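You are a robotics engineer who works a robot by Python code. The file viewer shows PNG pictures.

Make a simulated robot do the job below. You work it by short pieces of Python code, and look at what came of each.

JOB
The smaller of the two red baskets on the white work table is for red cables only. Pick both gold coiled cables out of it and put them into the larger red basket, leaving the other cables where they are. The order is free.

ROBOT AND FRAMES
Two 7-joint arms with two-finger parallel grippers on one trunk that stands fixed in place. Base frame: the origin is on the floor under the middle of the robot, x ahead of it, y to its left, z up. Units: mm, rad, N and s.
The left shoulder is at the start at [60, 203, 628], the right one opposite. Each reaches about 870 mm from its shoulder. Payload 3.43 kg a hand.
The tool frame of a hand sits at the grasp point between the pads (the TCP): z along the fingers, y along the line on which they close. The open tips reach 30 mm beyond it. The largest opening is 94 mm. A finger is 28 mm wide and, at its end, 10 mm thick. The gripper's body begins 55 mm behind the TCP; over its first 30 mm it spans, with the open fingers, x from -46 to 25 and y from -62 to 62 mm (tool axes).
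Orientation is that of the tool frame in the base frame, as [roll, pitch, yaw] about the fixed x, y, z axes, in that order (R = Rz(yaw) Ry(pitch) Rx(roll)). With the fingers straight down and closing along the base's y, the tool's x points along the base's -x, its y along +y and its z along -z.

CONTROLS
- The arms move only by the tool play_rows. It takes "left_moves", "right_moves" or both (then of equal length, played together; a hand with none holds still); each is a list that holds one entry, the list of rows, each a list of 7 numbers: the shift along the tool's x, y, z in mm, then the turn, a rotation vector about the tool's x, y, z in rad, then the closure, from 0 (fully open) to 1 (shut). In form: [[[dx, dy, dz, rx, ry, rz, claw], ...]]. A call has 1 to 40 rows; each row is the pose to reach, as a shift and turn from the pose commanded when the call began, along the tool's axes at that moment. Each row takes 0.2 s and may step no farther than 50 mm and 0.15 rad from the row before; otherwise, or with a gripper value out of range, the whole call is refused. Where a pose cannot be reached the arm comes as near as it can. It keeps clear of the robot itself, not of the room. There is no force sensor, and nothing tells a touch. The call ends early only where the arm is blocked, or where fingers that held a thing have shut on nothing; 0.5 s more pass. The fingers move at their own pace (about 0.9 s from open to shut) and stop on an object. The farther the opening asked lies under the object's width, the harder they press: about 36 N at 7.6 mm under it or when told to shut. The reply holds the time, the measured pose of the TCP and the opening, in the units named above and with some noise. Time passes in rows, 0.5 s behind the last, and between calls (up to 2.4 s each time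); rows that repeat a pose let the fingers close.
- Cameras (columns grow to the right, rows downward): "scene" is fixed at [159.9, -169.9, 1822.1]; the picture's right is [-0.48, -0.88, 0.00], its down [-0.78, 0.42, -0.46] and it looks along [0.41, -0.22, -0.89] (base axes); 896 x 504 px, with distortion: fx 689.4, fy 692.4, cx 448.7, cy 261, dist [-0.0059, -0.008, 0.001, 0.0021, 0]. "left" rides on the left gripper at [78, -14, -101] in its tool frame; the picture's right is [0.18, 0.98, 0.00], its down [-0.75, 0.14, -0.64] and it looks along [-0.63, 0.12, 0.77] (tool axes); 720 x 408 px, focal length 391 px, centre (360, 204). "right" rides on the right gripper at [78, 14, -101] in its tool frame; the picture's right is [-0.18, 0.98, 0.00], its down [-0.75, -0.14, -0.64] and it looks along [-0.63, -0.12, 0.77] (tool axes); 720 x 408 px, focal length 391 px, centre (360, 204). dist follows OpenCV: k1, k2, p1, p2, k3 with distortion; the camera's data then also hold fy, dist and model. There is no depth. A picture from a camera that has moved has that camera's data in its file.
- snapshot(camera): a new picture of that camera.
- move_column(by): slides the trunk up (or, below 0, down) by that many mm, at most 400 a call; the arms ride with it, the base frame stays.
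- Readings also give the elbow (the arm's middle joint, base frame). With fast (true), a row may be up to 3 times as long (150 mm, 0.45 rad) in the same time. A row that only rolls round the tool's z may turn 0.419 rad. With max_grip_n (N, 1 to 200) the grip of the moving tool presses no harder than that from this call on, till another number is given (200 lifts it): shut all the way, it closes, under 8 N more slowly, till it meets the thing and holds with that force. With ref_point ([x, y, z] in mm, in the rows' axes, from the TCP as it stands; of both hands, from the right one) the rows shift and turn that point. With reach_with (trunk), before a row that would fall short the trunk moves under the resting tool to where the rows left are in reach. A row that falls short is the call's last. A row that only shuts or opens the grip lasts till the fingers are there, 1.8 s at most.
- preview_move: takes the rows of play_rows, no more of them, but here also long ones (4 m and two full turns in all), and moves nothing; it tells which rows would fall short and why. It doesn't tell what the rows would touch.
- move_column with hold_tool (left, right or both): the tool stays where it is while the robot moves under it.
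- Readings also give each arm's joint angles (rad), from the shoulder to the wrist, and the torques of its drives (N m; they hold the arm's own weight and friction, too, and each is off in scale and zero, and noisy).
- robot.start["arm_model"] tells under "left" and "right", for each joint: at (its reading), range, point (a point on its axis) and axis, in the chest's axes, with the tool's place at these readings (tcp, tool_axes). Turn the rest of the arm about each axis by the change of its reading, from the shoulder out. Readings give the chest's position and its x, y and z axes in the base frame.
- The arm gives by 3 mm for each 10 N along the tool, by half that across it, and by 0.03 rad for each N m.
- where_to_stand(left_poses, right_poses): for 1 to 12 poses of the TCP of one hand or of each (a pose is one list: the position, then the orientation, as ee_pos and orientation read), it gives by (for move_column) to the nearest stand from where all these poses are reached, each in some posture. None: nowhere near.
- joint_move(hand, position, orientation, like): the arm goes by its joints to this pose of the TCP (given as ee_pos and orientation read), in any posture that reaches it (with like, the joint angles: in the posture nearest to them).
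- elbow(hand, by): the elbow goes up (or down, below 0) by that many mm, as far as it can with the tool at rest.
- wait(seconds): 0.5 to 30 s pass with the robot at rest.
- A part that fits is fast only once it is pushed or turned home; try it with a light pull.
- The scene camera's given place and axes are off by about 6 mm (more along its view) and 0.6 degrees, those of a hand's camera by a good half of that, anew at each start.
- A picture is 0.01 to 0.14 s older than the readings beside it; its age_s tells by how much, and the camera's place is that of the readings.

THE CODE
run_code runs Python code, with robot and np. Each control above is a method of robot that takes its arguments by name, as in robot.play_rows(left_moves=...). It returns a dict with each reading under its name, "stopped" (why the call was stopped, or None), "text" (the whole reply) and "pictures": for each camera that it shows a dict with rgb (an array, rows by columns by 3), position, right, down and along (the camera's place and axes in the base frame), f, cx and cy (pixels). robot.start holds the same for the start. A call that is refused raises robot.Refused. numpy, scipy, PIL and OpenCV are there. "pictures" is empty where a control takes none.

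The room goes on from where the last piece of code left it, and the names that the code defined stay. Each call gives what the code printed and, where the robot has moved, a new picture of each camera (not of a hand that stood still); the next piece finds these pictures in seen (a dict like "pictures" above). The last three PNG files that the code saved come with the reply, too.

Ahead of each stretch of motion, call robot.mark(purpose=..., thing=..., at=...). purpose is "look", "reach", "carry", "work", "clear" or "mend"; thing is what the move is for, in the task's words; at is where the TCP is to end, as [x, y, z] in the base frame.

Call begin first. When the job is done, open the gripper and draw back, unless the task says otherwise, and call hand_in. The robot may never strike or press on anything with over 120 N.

Request:
begin()

```text
The code runs in /workdir/runs/start0.
t: 0.0
left_ee_pos: [425.0, 202.9, 855.5]
left_orientation: [3.141, -0.003, -3.14]
left_grip_width: 94.2
left_joint angles: [-0.342, 0.134, 0.058, 1.319, -0.34, 1.815, 0.337]
left_joint torques: [-3.86, -7.94, 2.77, -6.06, -0.07, 0.01, -0.06]
left_elbow: [139.0, 288.0, 951.0]
right_ee_pos: [423.3, -201.9, 857.6]
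right_orientation: [-3.141, -0.001, 3.141]
right_grip_width: 93.9
right_joint angles: [-0.105, 0.14, 0.337, 1.318, -0.374, 1.829, 0.37]
right_joint torques: [-2.98, -8.81, 3.05, -5.77, 0.04, 0.01, 0.02]
right_elbow: [139.0, -298.7, 950.5]
trunk travel left (down, up): [-183.0, 67.0]
chest position: [1.3, -0.1, 626.9]
chest axes: [[1.0, 0.0, -0.0019], [0.0, 1.0, 0.0], [0.0019, 0.0, 1.0]]
at 0 s; pictures: scene, right, left
```

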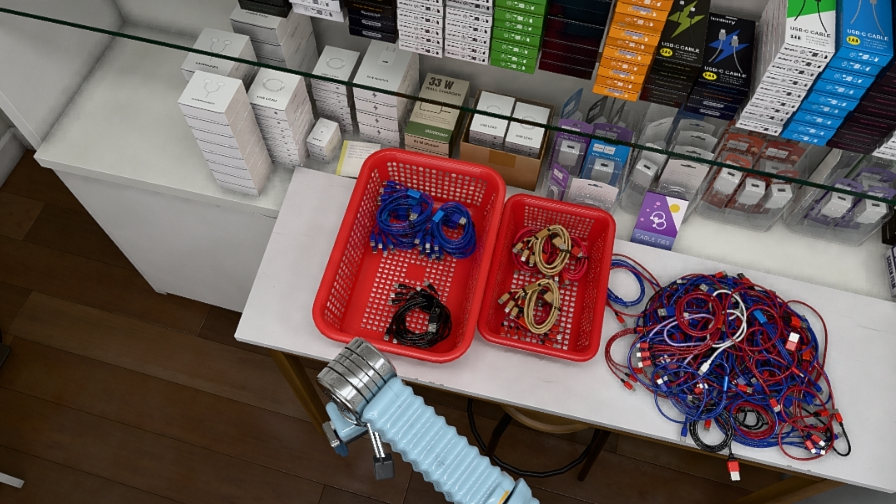

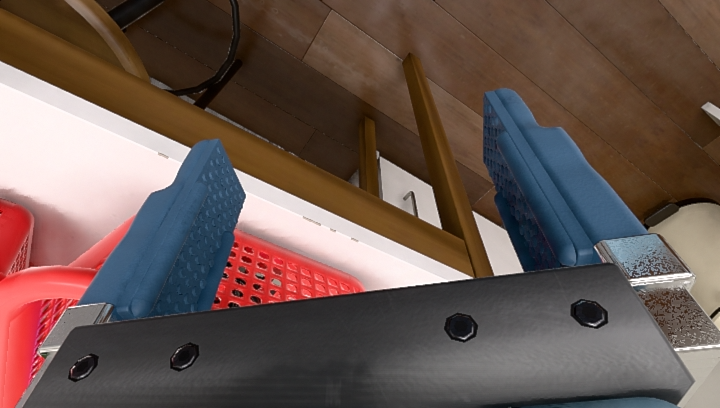

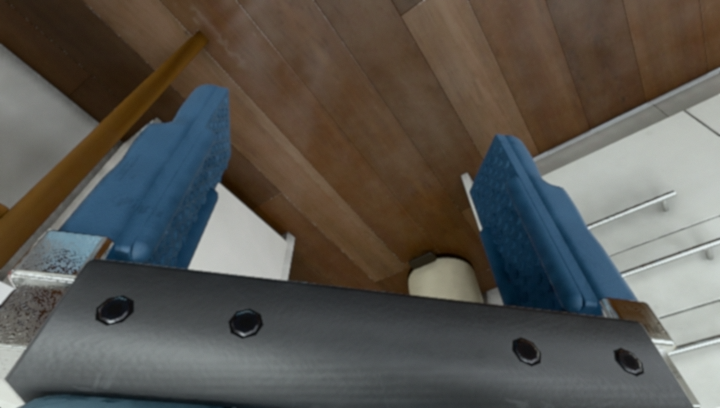

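```python
from PIL import Image
import cv2
s=robot.start
print({k:v for k,v in s.items() if k not in('pictures','text')})
for k,p in s['pictures'].items():
    print(k,{a:b for a,b in p.items() if a!='rgb'})
im=s['pictures']['scene']['rgb']
Image.fromarray(im[180:375,465:635]).resize((170*6,195*6),Image.LANCZOS).save('a.png')
Image.fromarray(im[120:400,290:650]).resize((360*4,280*4),Image.LANCZOS).save('b.png')
```

```text
{'stopped': None, 't': 0.0, 'left_ee_pos': [425.0, 202.9, 855.5], 'left_orientation': [3.141, -0.003, -3.14], 'left_grip_width': 94.2, 'left_joint angles': [-0.342, 0.134, 0.058, 1.319, -0.34, 1.815, 0.337], 'left_joint torques': [-3.86, -7.94, 2.77, -6.06, -0.07, 0.01, -0.06], 'left_elbow': [139.0, 288.0, 951.0], 'right_ee_pos': [423.3, -201.9, 857.6], 'right_orientation': [-3.141, -0.001, 3.141], 'right_grip_width': 93.9, 'right_joint angles': [-0.105, 0.14, 0.337, 1.318, -0.374, 1.829, 0.37], 'right_joint torques': [-2.98, -8.81, 3.05, -5.77, 0.04, 0.01, 0.02], 'right_elbow': [139.0, -298.7, 950.5], 'trunk travel left (down, up)': [-183.0, 67.0], 'chest position': [1.3, -0.1, 626.9], 'chest axes': [[1.0, 0.0, -0.0019], [0.0, 1.0, 0.0], [0.0019, 0.0, 1.0]], 'arm_model': {'left': {'at': [-0.34174, 0.13387, 0.0569, 1.31929, -0.33999, 1.81444, 0.3365], 'range': [[-2.25147, 2.25147], [-1.46608, 2.05949], [-2.56563, 2.56563], [0.03491, 2.56563], [-2.86234, 2.86234], [-2.00713, 2.00713], [-3.00197, 3.00197]], 'point': [[59.1, 147.3, -150.9], [58.8, 202.8, 1.2], [71.6, 233.5, 98.6], [134.7, 290.2, 326.3], [223.6, 271.9, 384.5], [420.8, 202.9, 437.0], [421.0, 202.9, 367.0]], 'axis': [[-0.0018, 0.3429, 0.9394], [0.3357, 0.8851, -0.3225], [-0.124, -0.2978, -0.9465], [0.3883, 0.8633, -0.3225], [-0.9153, 0.3205, -0.2439], [0.3303, 0.9439, 0.0009], [-0.0028, 0.0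, 1.0]], 'slides': [False, False, False, False, False, False, False], 'tcp': [421.3, 202.9, 232.0], 'tool_axes': [[-1.0, 0.0001, -0.0028], [0.0001, 1.0, 0.0], [0.0028, 0.0, -1.0]]}, 'right': {'at': [-0.10542, 0.14015, 0.33632, 1.31685, -0.37402, 1.82945, 0.37071], 'range': [[-2.25147, 2.25147], [-1.46608, 2.05949], [-2.56563, 2.56563], [0.03491, 2.56563], [-2.86234, 2.86234], [-2.00713, 2.00713], [-3.00197, 3.00197]], 'point': [[59.1, -147.3, -150.9], [58.8, -202.8, 1.2], [72.9, -236.3, 97.5], [138.5, -298.3, 323.1], [226.5, -278.4, 382.1], [420.5, -203.1, 437.8], [420.6, -203.0, 367.8]], 'axis': [[0.0018, 0.3429, -0.9394], [-0.1058, 0.9342, 0.3408], [0.1371, -0.3257, 0.9355], [-0.425, 0.8337, 0.3526], [0.9005, 0.3498, 0.2583], [-0.362, 0.9322, -0.0004], [0.0026, 0.0006, -1.0]], 'slides': [False, False, False, False, False, False, False], 'tcp': [421.0, -203.0, 232.8], 'tool_axes': [[-1.0, 0.0002, -0.0026], [0.0002, 1.0, 0.0006], [0.0026, 0.0006, -1.0]]}}}
scene {'position': array([ 159.9, -169.9, 1822.1]), 'right': array([-0.4794, -0.8776,  0.    ]), 'down': array([-0.7779,  0.425 , -0.463 ]), 'along': array([ 0.4063, -0.222 , -0.8864]), 'f': 689.4, 'cx': 448.7, 'cy': 261.0, 'fy': 692.4, 'dist': array([-0.0059, -0.008 ,  0.001 ,  0.0021,  0.    ]), 'model': 'radial', 'age_s': 0.061}
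right {'position': array([ 347.3, -188.8,  958.9]), 'right': array([0.186 , 0.9826, 0.0019]), 'down': array([ 0.754, -0.144,  0.641]), 'along': array([ 0.63  , -0.1177, -0.7676]), 'f': 391.4, 'cx': 360.0, 'cy': 204.0, 'age_s': 0.048}
left {'position': array([346. , 187.1, 957.6]), 'right': array([-0.1838,  0.9829,  0.0013]), 'down': array([0.7555, 0.1405, 0.64  ]), 'along': array([ 0.6289,  0.1186, -0.7684]), 'f': 391.4, 'cx': 360.0, 'cy': 204.0, 'age_s': 0.049}
at 0 s; pictures: a.png, b.png
```

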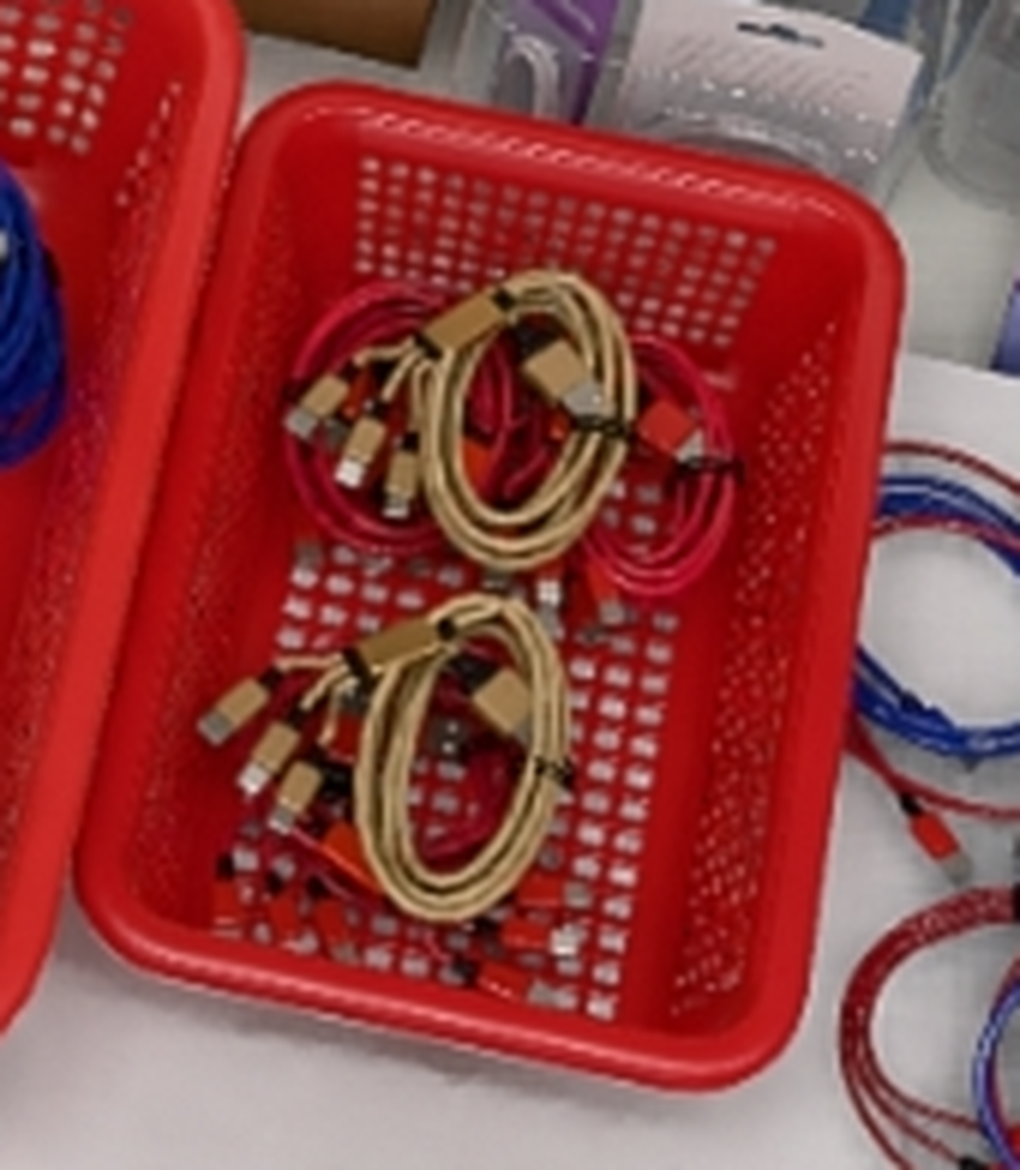

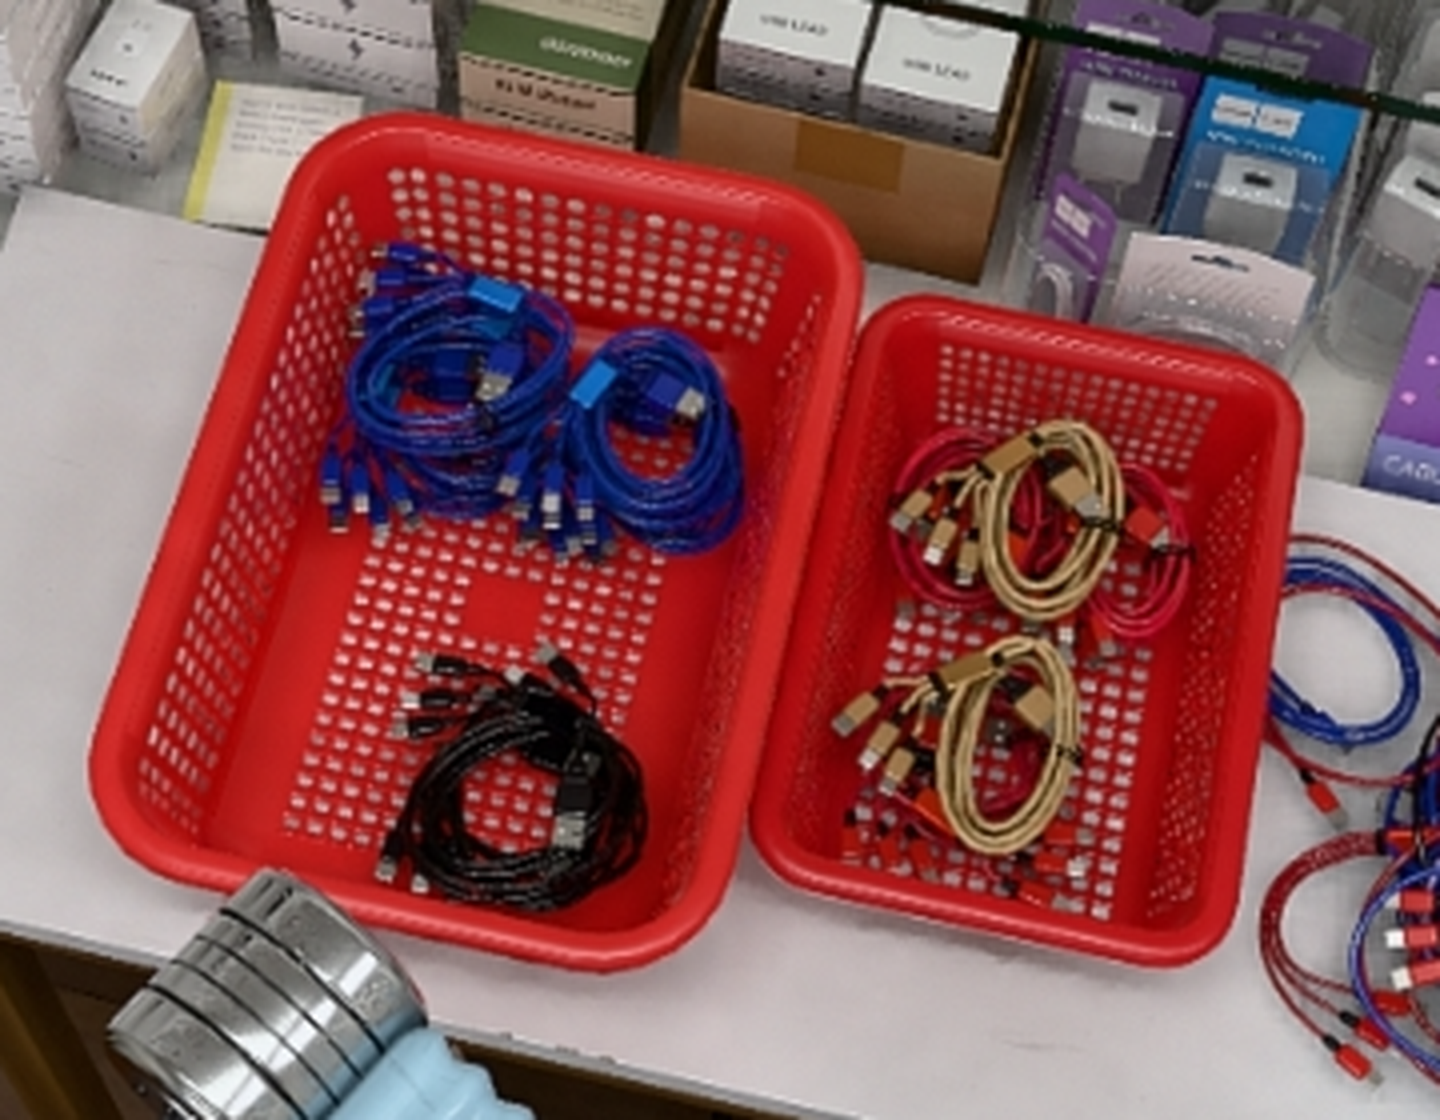

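```python
from scipy.spatial.transform import Rotation as Rot
def ray(p,u,v):
    fy=p.get('fy',p['f'])
    if 'dist' in p:
        K=np.array([[p['f'],0,p['cx']],[0,fy,p['cy']],[0,0,1]])
        x,y=cv2.undistortPoints(np.array([[[u,v]]],float),K,np.array(p['dist']))[0,0]
    else:
        x,y=(u-p['cx'])/p['f'],(v-p['cy'])/fy
    d=np.array(p['along'])+x*np.array(p['right'])+y*np.array(p['down'])
    return np.array(p['position'],float),d/np.linalg.norm(d)
def onz(p,u,v,z):
    o,d=ray(p,u,v); return o+d*(z-o[2])/d[2]
def proj(p,P):
    q=np.array(P,float)-p['position']
    x,y,z=q@p['right'],q@p['down'],q@p['along']
    x/=z;y/=z
    if 'dist' in p:
        k1,k2,p1,p2,k3=p['dist'];r=x*x+y*y;a=1+k1*r+k2*r*r
        x,y=x*a+2*p1*x*y+p2*(r+2*x*x),y*a+p1*(r+2*y*y)+2*p2*x*y
    return np.array([p['cx']+p['f']*x,p['cy']+p.get('fy',p['f'])*y])
def tri(obs):
    A=np.zeros((3,3));b=np.zeros(3);rs=[ray(*o) for o in obs]
    for o,d in rs:
        M=np.eye(3)-np.outer(d,d);A+=M;b+=M@o
    P=np.linalg.solve(A,b)
    return P.round(1),[round(float(np.linalg.norm(np.cross(P-o,d))),1) for o,d in rs]
def crop(p,x0,y0,x1,y1,k,name,grid=0):
    a=np.array(Image.fromarray(p['rgb'][y0:y1,x0:x1]).resize(((x1-x0)*k,(y1-y0)*k),Image.LANCZOS))
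    if grid:
        for x in range((x0//grid+1)*grid,x1,grid):
            X=int((x-x0+.5)*k);cv2.line(a,(X,0),(X,10),(0,255,0),1);cv2.putText(a,str(x),(X-12,22),0,0.4,(0,255,0),1)
        for y in range((y0//grid+1)*grid,y1,grid):
            Y=int((y-y0+.5)*k);cv2.line(a,(0,Y),(10,Y),(0,255,0),1);cv2.putText(a,str(y),(12,Y+4),0,0.4,(0,255,0),1)
    Image.fromarray(a).save(name)
S0=s['pictures']['scene'];R0=s['pictures']['right'];L0=s['pictures']['left']
crop(S0,220,290,500,480,5,'a.png',20)
crop(R0,0,0,720,408,2,'b.png',50)
crop(L0,0,0,720,408,2,'c.png',50)
```

```text
at 0 s; pictures: a.png, b.png, c.png
```

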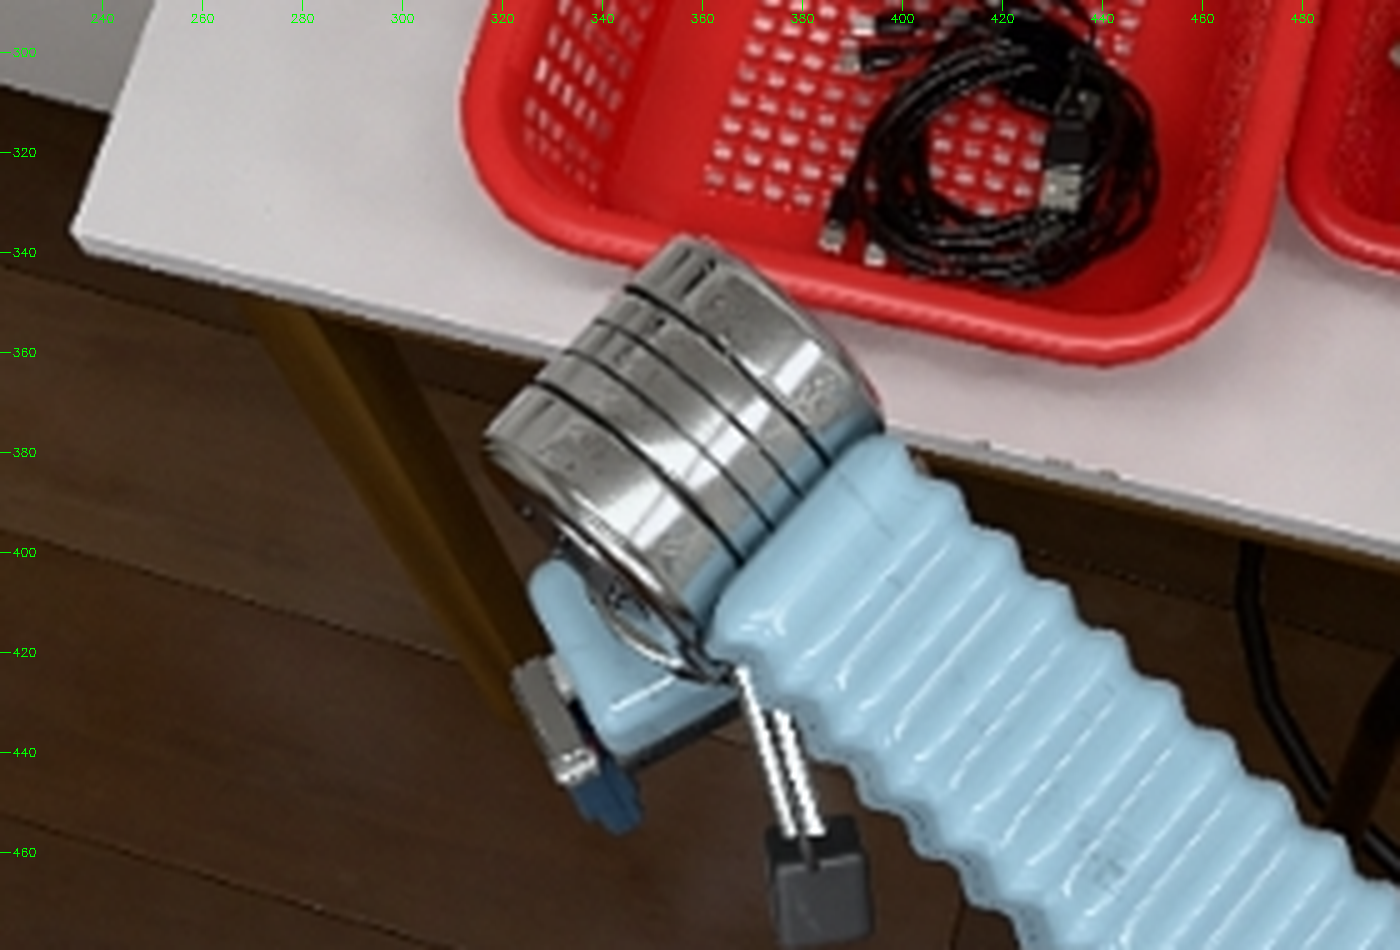

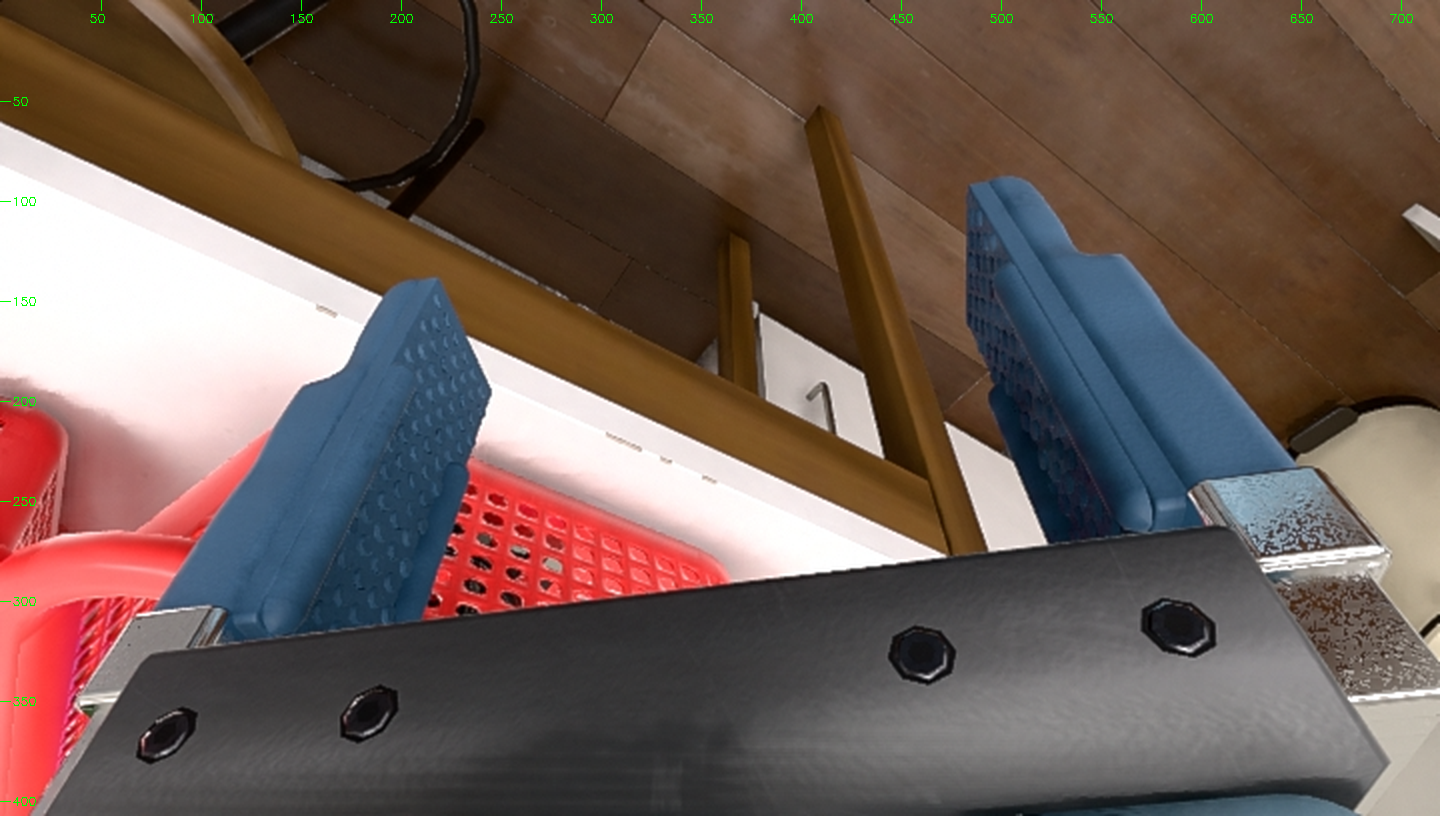

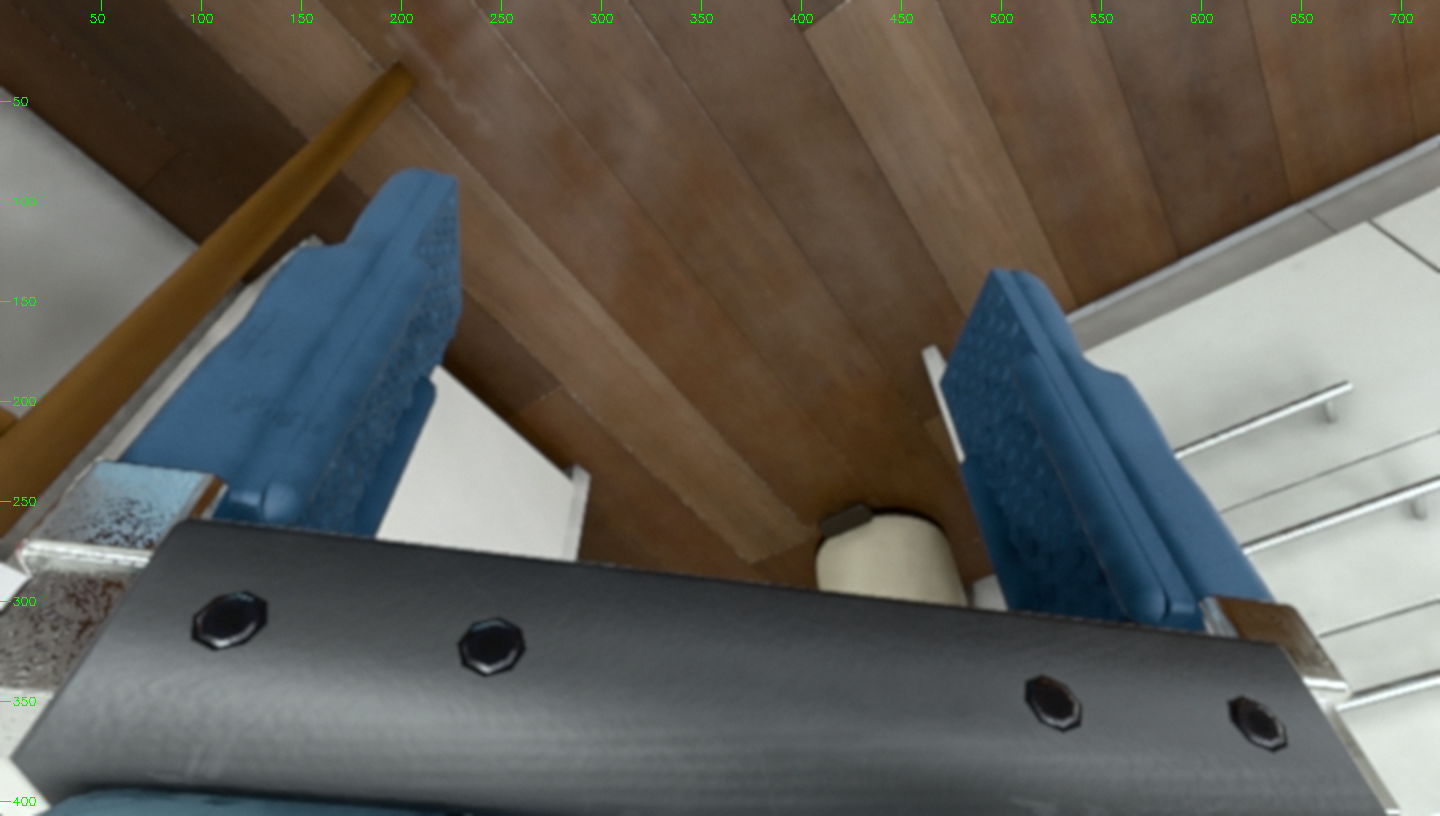

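```python
for a in [(416,378.3),(431,382),(441.5,384.5)]:
    for b in [(163,155),(312,221),(333,230),(354,239.5)]:
        print(a,b,tri([(S0,*a),(R0,*b)]))
for z in [700,720,740,760,780,800]:
    A=onz(S0,234,335.5,z);B=onz(S0,500,397,z)
    d=(B-A)/np.linalg.norm(B-A);n=np.array([-d[1],d[0],0])
    print(z,A.round(),B.round(),[round((onz(R0,*b,z)-A)@n,1) for b in [(0,82),(163,155),(312,221),(354,239.5)]])
```

```text
(416, 378.3) (163, 155) (array([ 449.7, -290.7,  808.2]), [23.0, 23.0])
(416, 378.3) (312, 221) (array([ 486.5, -265.5,  788.5]), [22.0, 22.0])
(416, 378.3) (333, 230) (array([ 478.6, -256.3,  809.6]), [28.0, 28.0])
(416, 378.3) (354, 239.5) (array([ 468.6, -247.9,  832.8]), [33.2, 33.2])
(431, 382) (163, 155) (array([ 451. , -308.4,  784.3]), [12.6, 12.6])
(431, 382) (312, 221) (array([ 466.7, -269.7,  809. ]), [33.0, 33.0])
(431, 382) (333, 230) (array([ 456.3, -260.3,  833.8]), [38.2, 38.2])
(431, 382) (354, 239.5) (array([ 445. , -252.1,  858.6]), [42.3, 42.3])
(441.5, 384.5) (163, 155) (array([ 451.4, -320.6,  768.8]), [5.1, 5.1])
(441.5, 384.5) (312, 221) (array([ 452.4, -272.2,  824.9]), [40.5, 40.5])
(441.5, 384.5) (333, 230) (array([ 440.7, -262.6,  851.6]), [45.0, 45.0])
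(441.5, 384.5) (354, 239.5) (array([ 428.7, -254.8,  876.9]), [48.5, 48.5])
700 [726. -53. 700.] [ 410. -404.  700.] [np.float64(28.3), np.float64(30.9), np.float64(33.1), np.float64(33.8)]
720 [716. -55. 720.] [ 406. -400.  720.] [np.float64(17.5), np.float64(19.9), np.float64(22.0), np.float64(22.6)]
740 [706. -57. 740.] [ 401. -396.  740.] [np.float64(6.7), np.float64(8.9), np.float64(10.8), np.float64(11.3)]
760 [696. -59. 760.] [ 397. -391.  760.] [np.float64(-4.1), np.float64(-2.1), np.float64(-0.4), np.float64(0.1)]
780 [685. -61. 780.] [ 392. -387.  780.] [np.float64(-14.9), np.float64(-13.1), np.float64(-11.6), np.float64(-11.1)]
800 [675. -63. 800.] [ 388. -383.  800.] [np.float64(-25.7), np.float64(-24.1), np.float64(-22.7), np.float64(-22.3)]
at 0 s; pictures: none, as the robot has not moved
```

```python
def projN(p,P):
    q=P-np.array(p['position'])
    x,y,z=q@p['right'],q@p['down'],q@p['along']
    x=x/z;y=y/z
    if 'dist' in p:
        k1,k2,p1,p2,k3=p['dist'];r=x*x+y*y;a=1+k1*r+k2*r*r
        x,y=x*a+2*p1*x*y+p2*(r+2*x*x),y*a+p1*(r+2*y*y)+2*p2*x*y
    u=p['cx']+p['f']*x;v=p['cy']+p.get('fy',p['f'])*y
    u=np.where(z>0,u,-1e3)
    return u,v
def top(p,z,x0,x1,y0,y1,k,name=None,g=50):
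    # up=+x, left=+y
    xs=x1-np.arange(int((x1-x0)*k))/k; ys=y1-np.arange(int((y1-y0)*k))/k
    X,Y=np.meshgrid(xs,ys,indexing='ij')
    u,v=projN(p,np.stack([X,Y,np.full_like(X,z)],-1))
    a=cv2.remap(p['rgb'],u.astype('f4'),v.astype('f4'),cv2.INTER_CUBIC)
    if g:
        for x in range(int(x0//g+1)*g,int(x1),g):
            for y in range(int(y0//g+1)*g,int(y1),g):
                cv2.drawMarker(a,(int((y1-y)*k),int((x1-x)*k)),(0,255,0),0,7,1)
            cv2.putText(a,str(x),(2,int((x1-x)*k)+4),0,0.45,(0,255,0),1)
        for y in range(int(y0//g+1)*g,int(y1),g): cv2.putText(a,str(y),(int((y1-y)*k)-18,12),0,0.45,(0,255,0),1)
    if name: Image.fromarray(a).save(name)
    return a
top(S0,790,300,950,-800,-50,1.7,'a.png')
crop(S0,330,0,760,260,3,'b.png',20)
for z in (780,800,820):
    print(z,onz(S0,553,250,z).round(),onz(S0,543,307,z).round())
```

```text
780 [ 570. -598.  780.] [ 488. -526.  780.]
800 [ 562. -590.  800.] [ 482. -520.  800.]
820 [ 555. -582.  820.] [ 476. -513.  820.]
at 0 s; pictures: a.png, b.png
```

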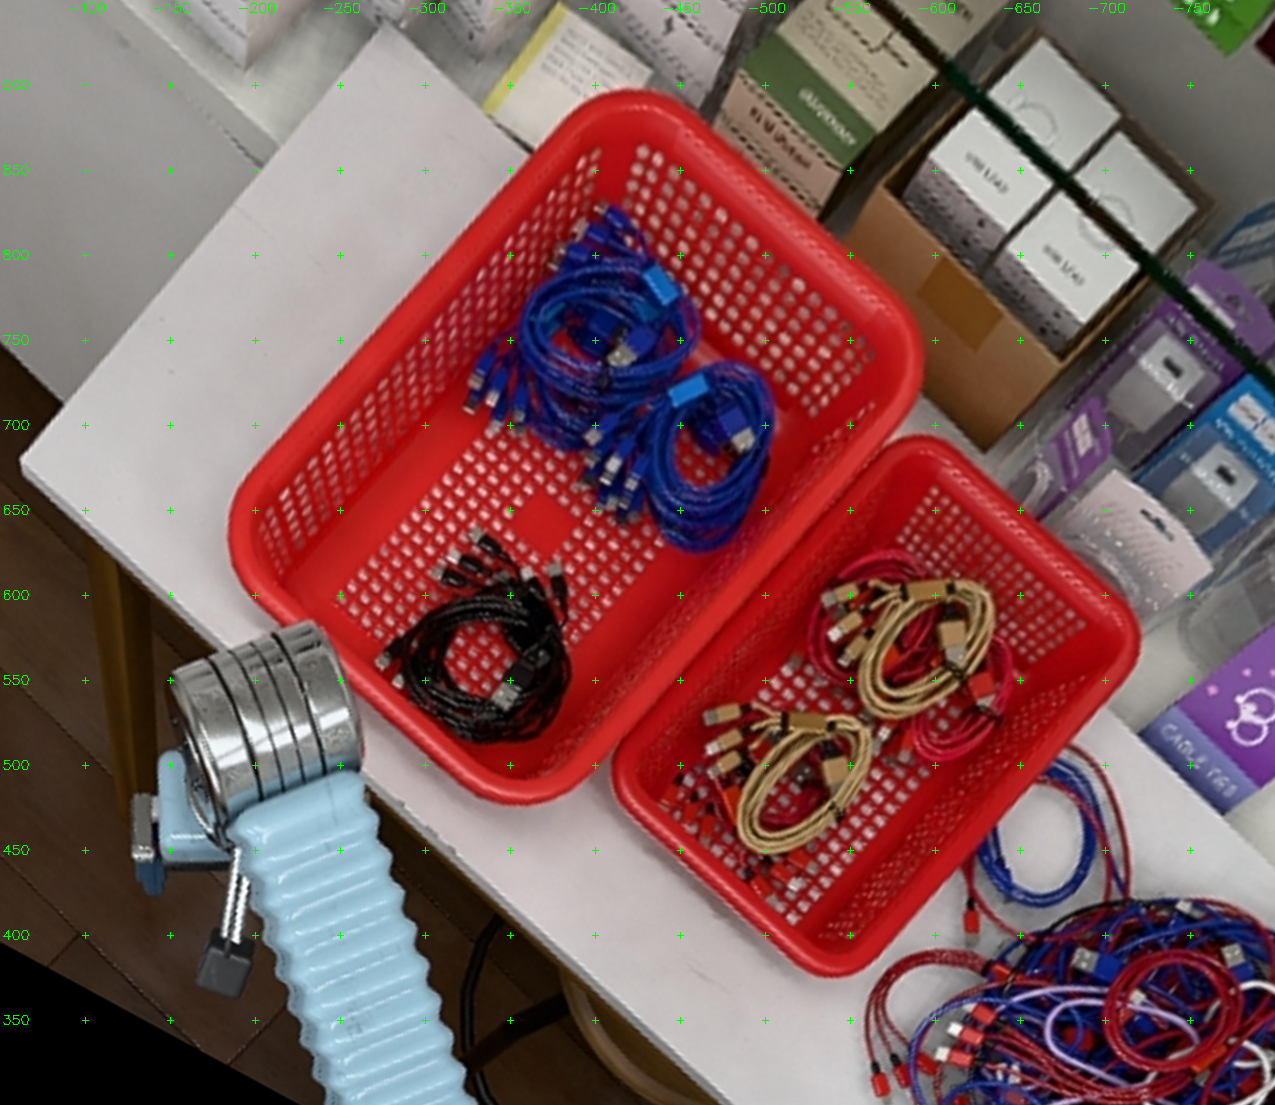

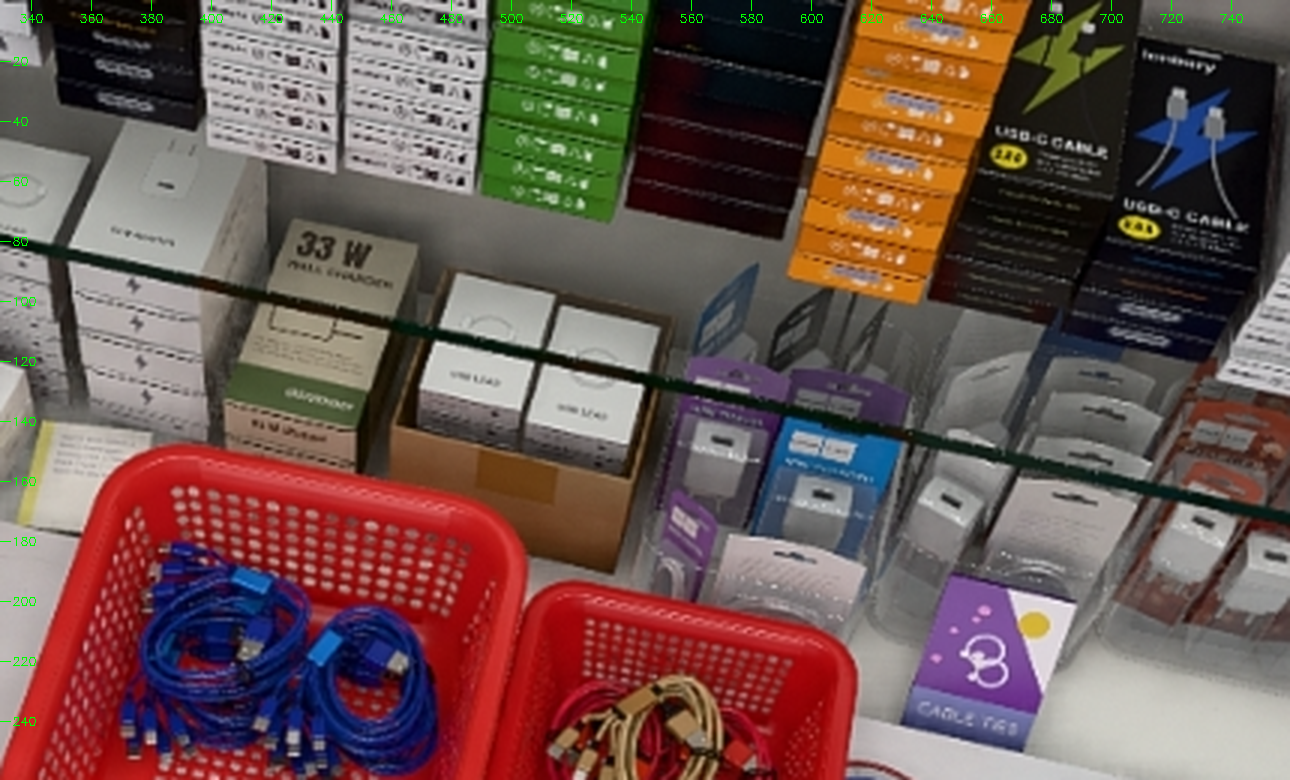

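```python
RD=np.diag([-1.,1,-1])
def ori(yaw,tilt=0,side=0):
    return Rot.from_euler('z',yaw,degrees=True).as_matrix()@Rot.from_euler('x',side,degrees=True).as_matrix()@Rot.from_euler('y',-tilt,degrees=True).as_matrix()@RD
def pose(P,R): return [float(v) for v in P]+[float(v) for v in Rot.from_matrix(R).as_euler('xyz')]
for name,P in [('near',(485,-523,810)),('far',(565,-593,810)),('farhi',(530,-560,930)),('pl',(640,-320,800)),('plhi',(610,-330,930))]:
    for t in (0,10,15,20,25):
        r=robot.where_to_stand(right_poses=[pose(P,ori(-38,t))])
        print(name,t,r['text'][:150].replace('\n',' | '))
crop(S0,0,0,400,300,3,'a.png',20)
crop(S0,325,130,395,185,14,'b.png')
```

```text
near 0 by: None
near 10 by: 0.0
near 15 by: 0.0
near 20 by: 0.0
near 25 by: 0.0
far 0 by: None
far 10 by: None
far 15 by: None
far 20 by: None
far 25 by: None
farhi 0 by: None
farhi 10 by: None
farhi 15 by: None
farhi 20 by: None
farhi 25 by: None
pl 0 by: None
pl 10 by: None
pl 15 by: None
pl 20 by: None
pl 25 by: 0.0
plhi 0 by: None
plhi 10 by: None
plhi 15 by: None
plhi 20 by: None
plhi 25 by: None
at 0 s; pictures: scene, a.png, b.png
```

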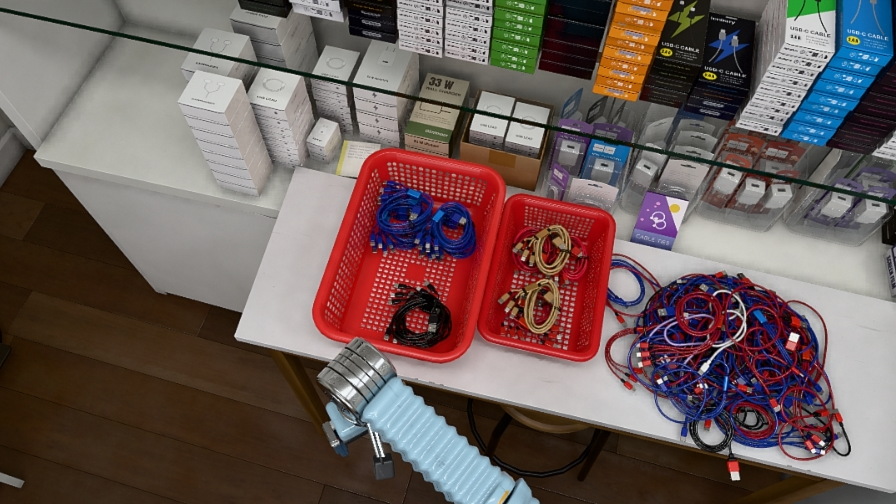

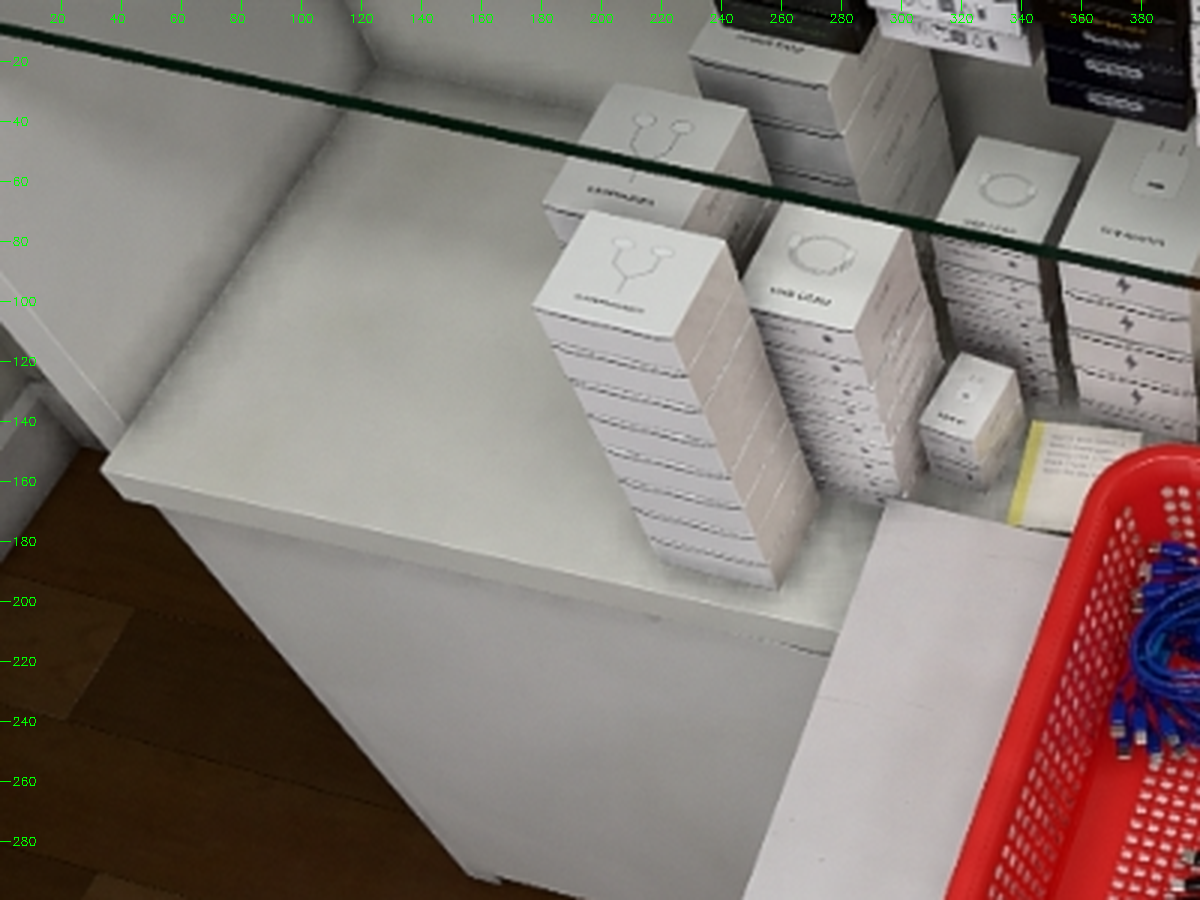

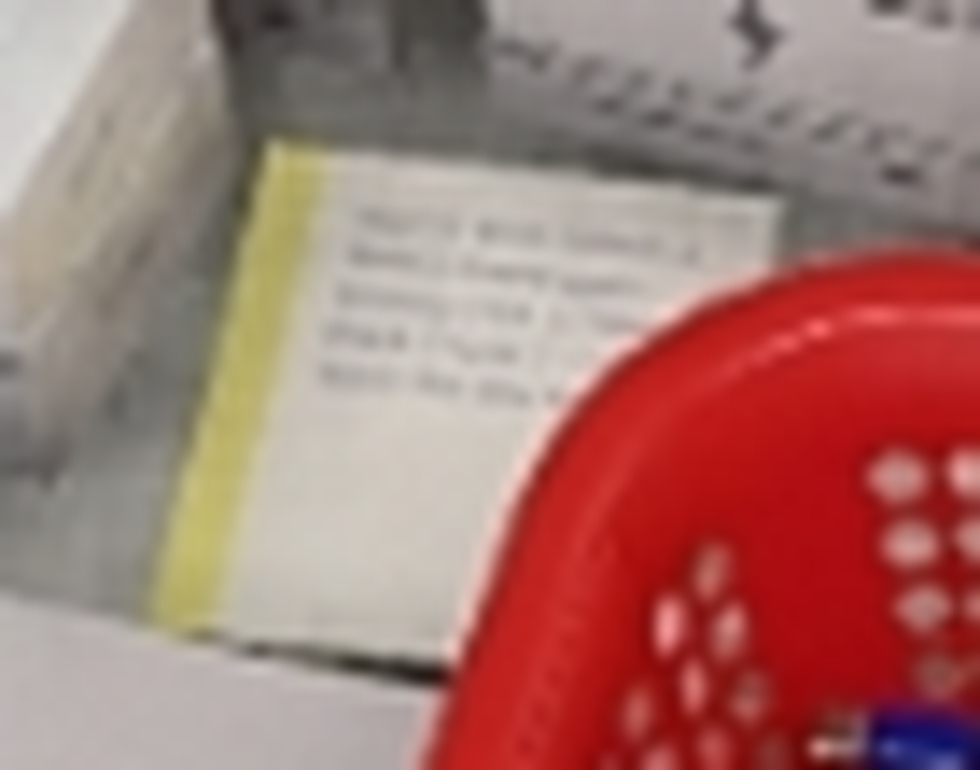

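```python
cmdP=np.array([423.5,-202.5,857.5]);cmdR=RD.copy();cmdC=0.
def row(P,R,c,P0=None,R0_=None):
    P0=cmdP if P0 is None else P0; Rr=cmdR if R0_ is None else R0_
    return [float(v) for v in Rr.T@(np.array(P,float)-P0)]+[float(v) for v in Rot.from_matrix(Rr.T@R).as_rotvec()]+[float(c)]
def ext(P,R,dz=0): return np.linalg.norm(np.array(P)-205*R[:,2]-np.array([60,-203,628+dz]))
for name,P in [('near',(485,-523,810)),('far',(565,-593,810)),('farhi',(530,-560,930)),('pl',(640,-320,800)),('plhi',(610,-330,930))]:
    for t in (0,15,25,35,45):
        R=ori(-38,t)
        r=robot.preview_move(right_moves=[[row(P,R,0)]])
        print(name,t,round(ext(P,R)),round(ext(P,R,65)),r['text'][:420].replace('\n',' | '))
```

```text
near 0 658 622 every row is in reach
near 15 611 573 every row is in reach
near 25 578 539 every row is in reach
near 35 542 503 every row is in reach
near 45 507 467 every row is in reach
far 0 746 715 right hand would fall short: row 1 (row 1: joint 6 at its end (1 is at the shoulder); short by 142.0 mm and 0.227 rad; no clear posture reaches the last pose from here; with reach_with the robot looks for a place from which the rows are in reach)
far 15 698 664 right hand would fall short: row 1 (row 1: the arm is stretched; short by 67.0 mm and 0.122 rad; no clear posture reaches the last pose from here; it does with the tool turned by [-0.314, -0.419, 0.0] rad about the base axes; with reach_with the robot looks for a place from which the rows are in reach)
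far 25 663 629 every row is in reach
far 35 627 593 every row is in reach
far 45 592 558 every row is in reach
farhi 0 778 737 right hand would fall short: row 1 (row 1: joint 6 at its end (1 is at the shoulder); short by 209.0 mm and 0.367 rad; no clear posture reaches the last pose from here; with reach_with the robot looks for a place from which the rows are in reach)
farhi 15 734 691 right hand would fall short: row 1 (row 1: joint 6 at its end (1 is at the shoulder); short by 129.0 mm and 0.244 rad; no clear posture reaches the last pose from here; with reach_with the robot looks for a place from which the rows are in reach)
farhi 25 701 658 right hand would fall short: row 1 (row 1: the arm is stretched; short by 80.0 mm and 0.175 rad; no clear posture reaches the last pose from here; it does with the tool turned by [-0.314, -0.419, 0.0] rad about the base axes; with reach_with the robot looks for a place from which the rows are in reach)
farhi 35 666 622 every row is in reach
farhi 45 631 587 every row is in reach
pl 0 702 669 right hand would fall short: row 1 (row 1: joint 6 at its end (1 is at the shoulder); short by 63.0 mm and 0.157 rad; no clear posture reaches the last pose from here; it does with the tool turned by [0.07, -0.524, 0.0] rad about the base axes; with reach_with the robot looks for a place from which the rows are in reach)
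pl 15 659 624 every row is in reach
pl 25 628 593 every row is in reach
pl 35 596 561 every row is in reach
pl 45 564 530 every row is in reach
plhi 0 759 717 right hand would fall short: row 1 (row 1: joint 6 at its end (1 is at the shoulder); short by 140.0 mm and 0.384 rad; no clear posture reaches the last pose from here; with reach_with the robot looks for a place from which the rows are in reach)
plhi 15 719 676 right hand would fall short: row 1 (row 1: joint 6 at its end (1 is at the shoulder); short by 89.0 mm and 0.262 rad; no clear posture reaches the last pose from here; with reach_with the robot looks for a place from which the rows are in reach)
plhi 25 690 645 right hand would fall short: row 1 (row 1: joint 6 at its end (1 is at the shoulder); short by 47.0 mm and 0.157 rad; the last pose is in reach with the trunk moved by 50.0 mm; with reach_with the robot looks for a place from which the rows are in reach)
plhi 35 658 613 every row is in reach
plhi 45 625 581 every row is in reach
at 0 s; pictures: scene
```

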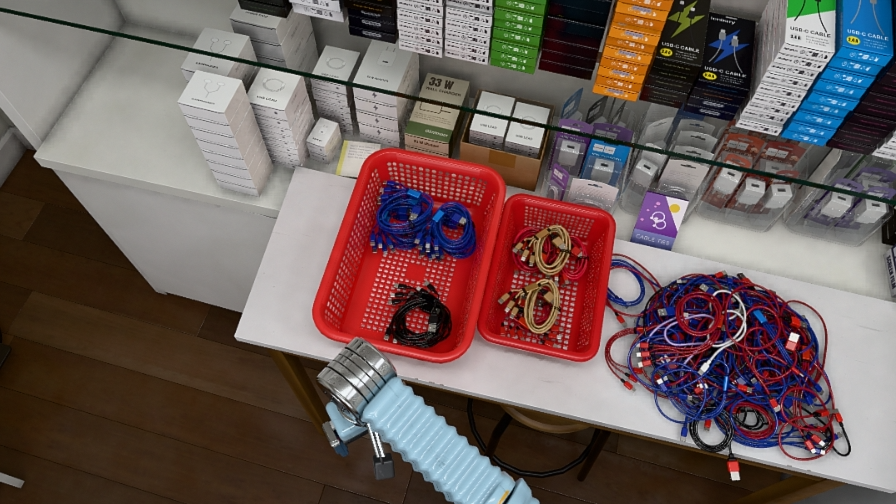

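```python
ims=[]
for z in (840,860,880,900):
    a=top(S0,z,380,600,-450,-250,1.7);b=top(R0,z,380,600,-450,-250,1.7)
    ims.append(np.vstack([a,b]))
Image.fromarray(np.hstack(ims)).save('a.png')
top(S0,865,300,950,-800,-50,1.7,'b.png');
```

```text
at 0 s; pictures: a.png, b.png
```

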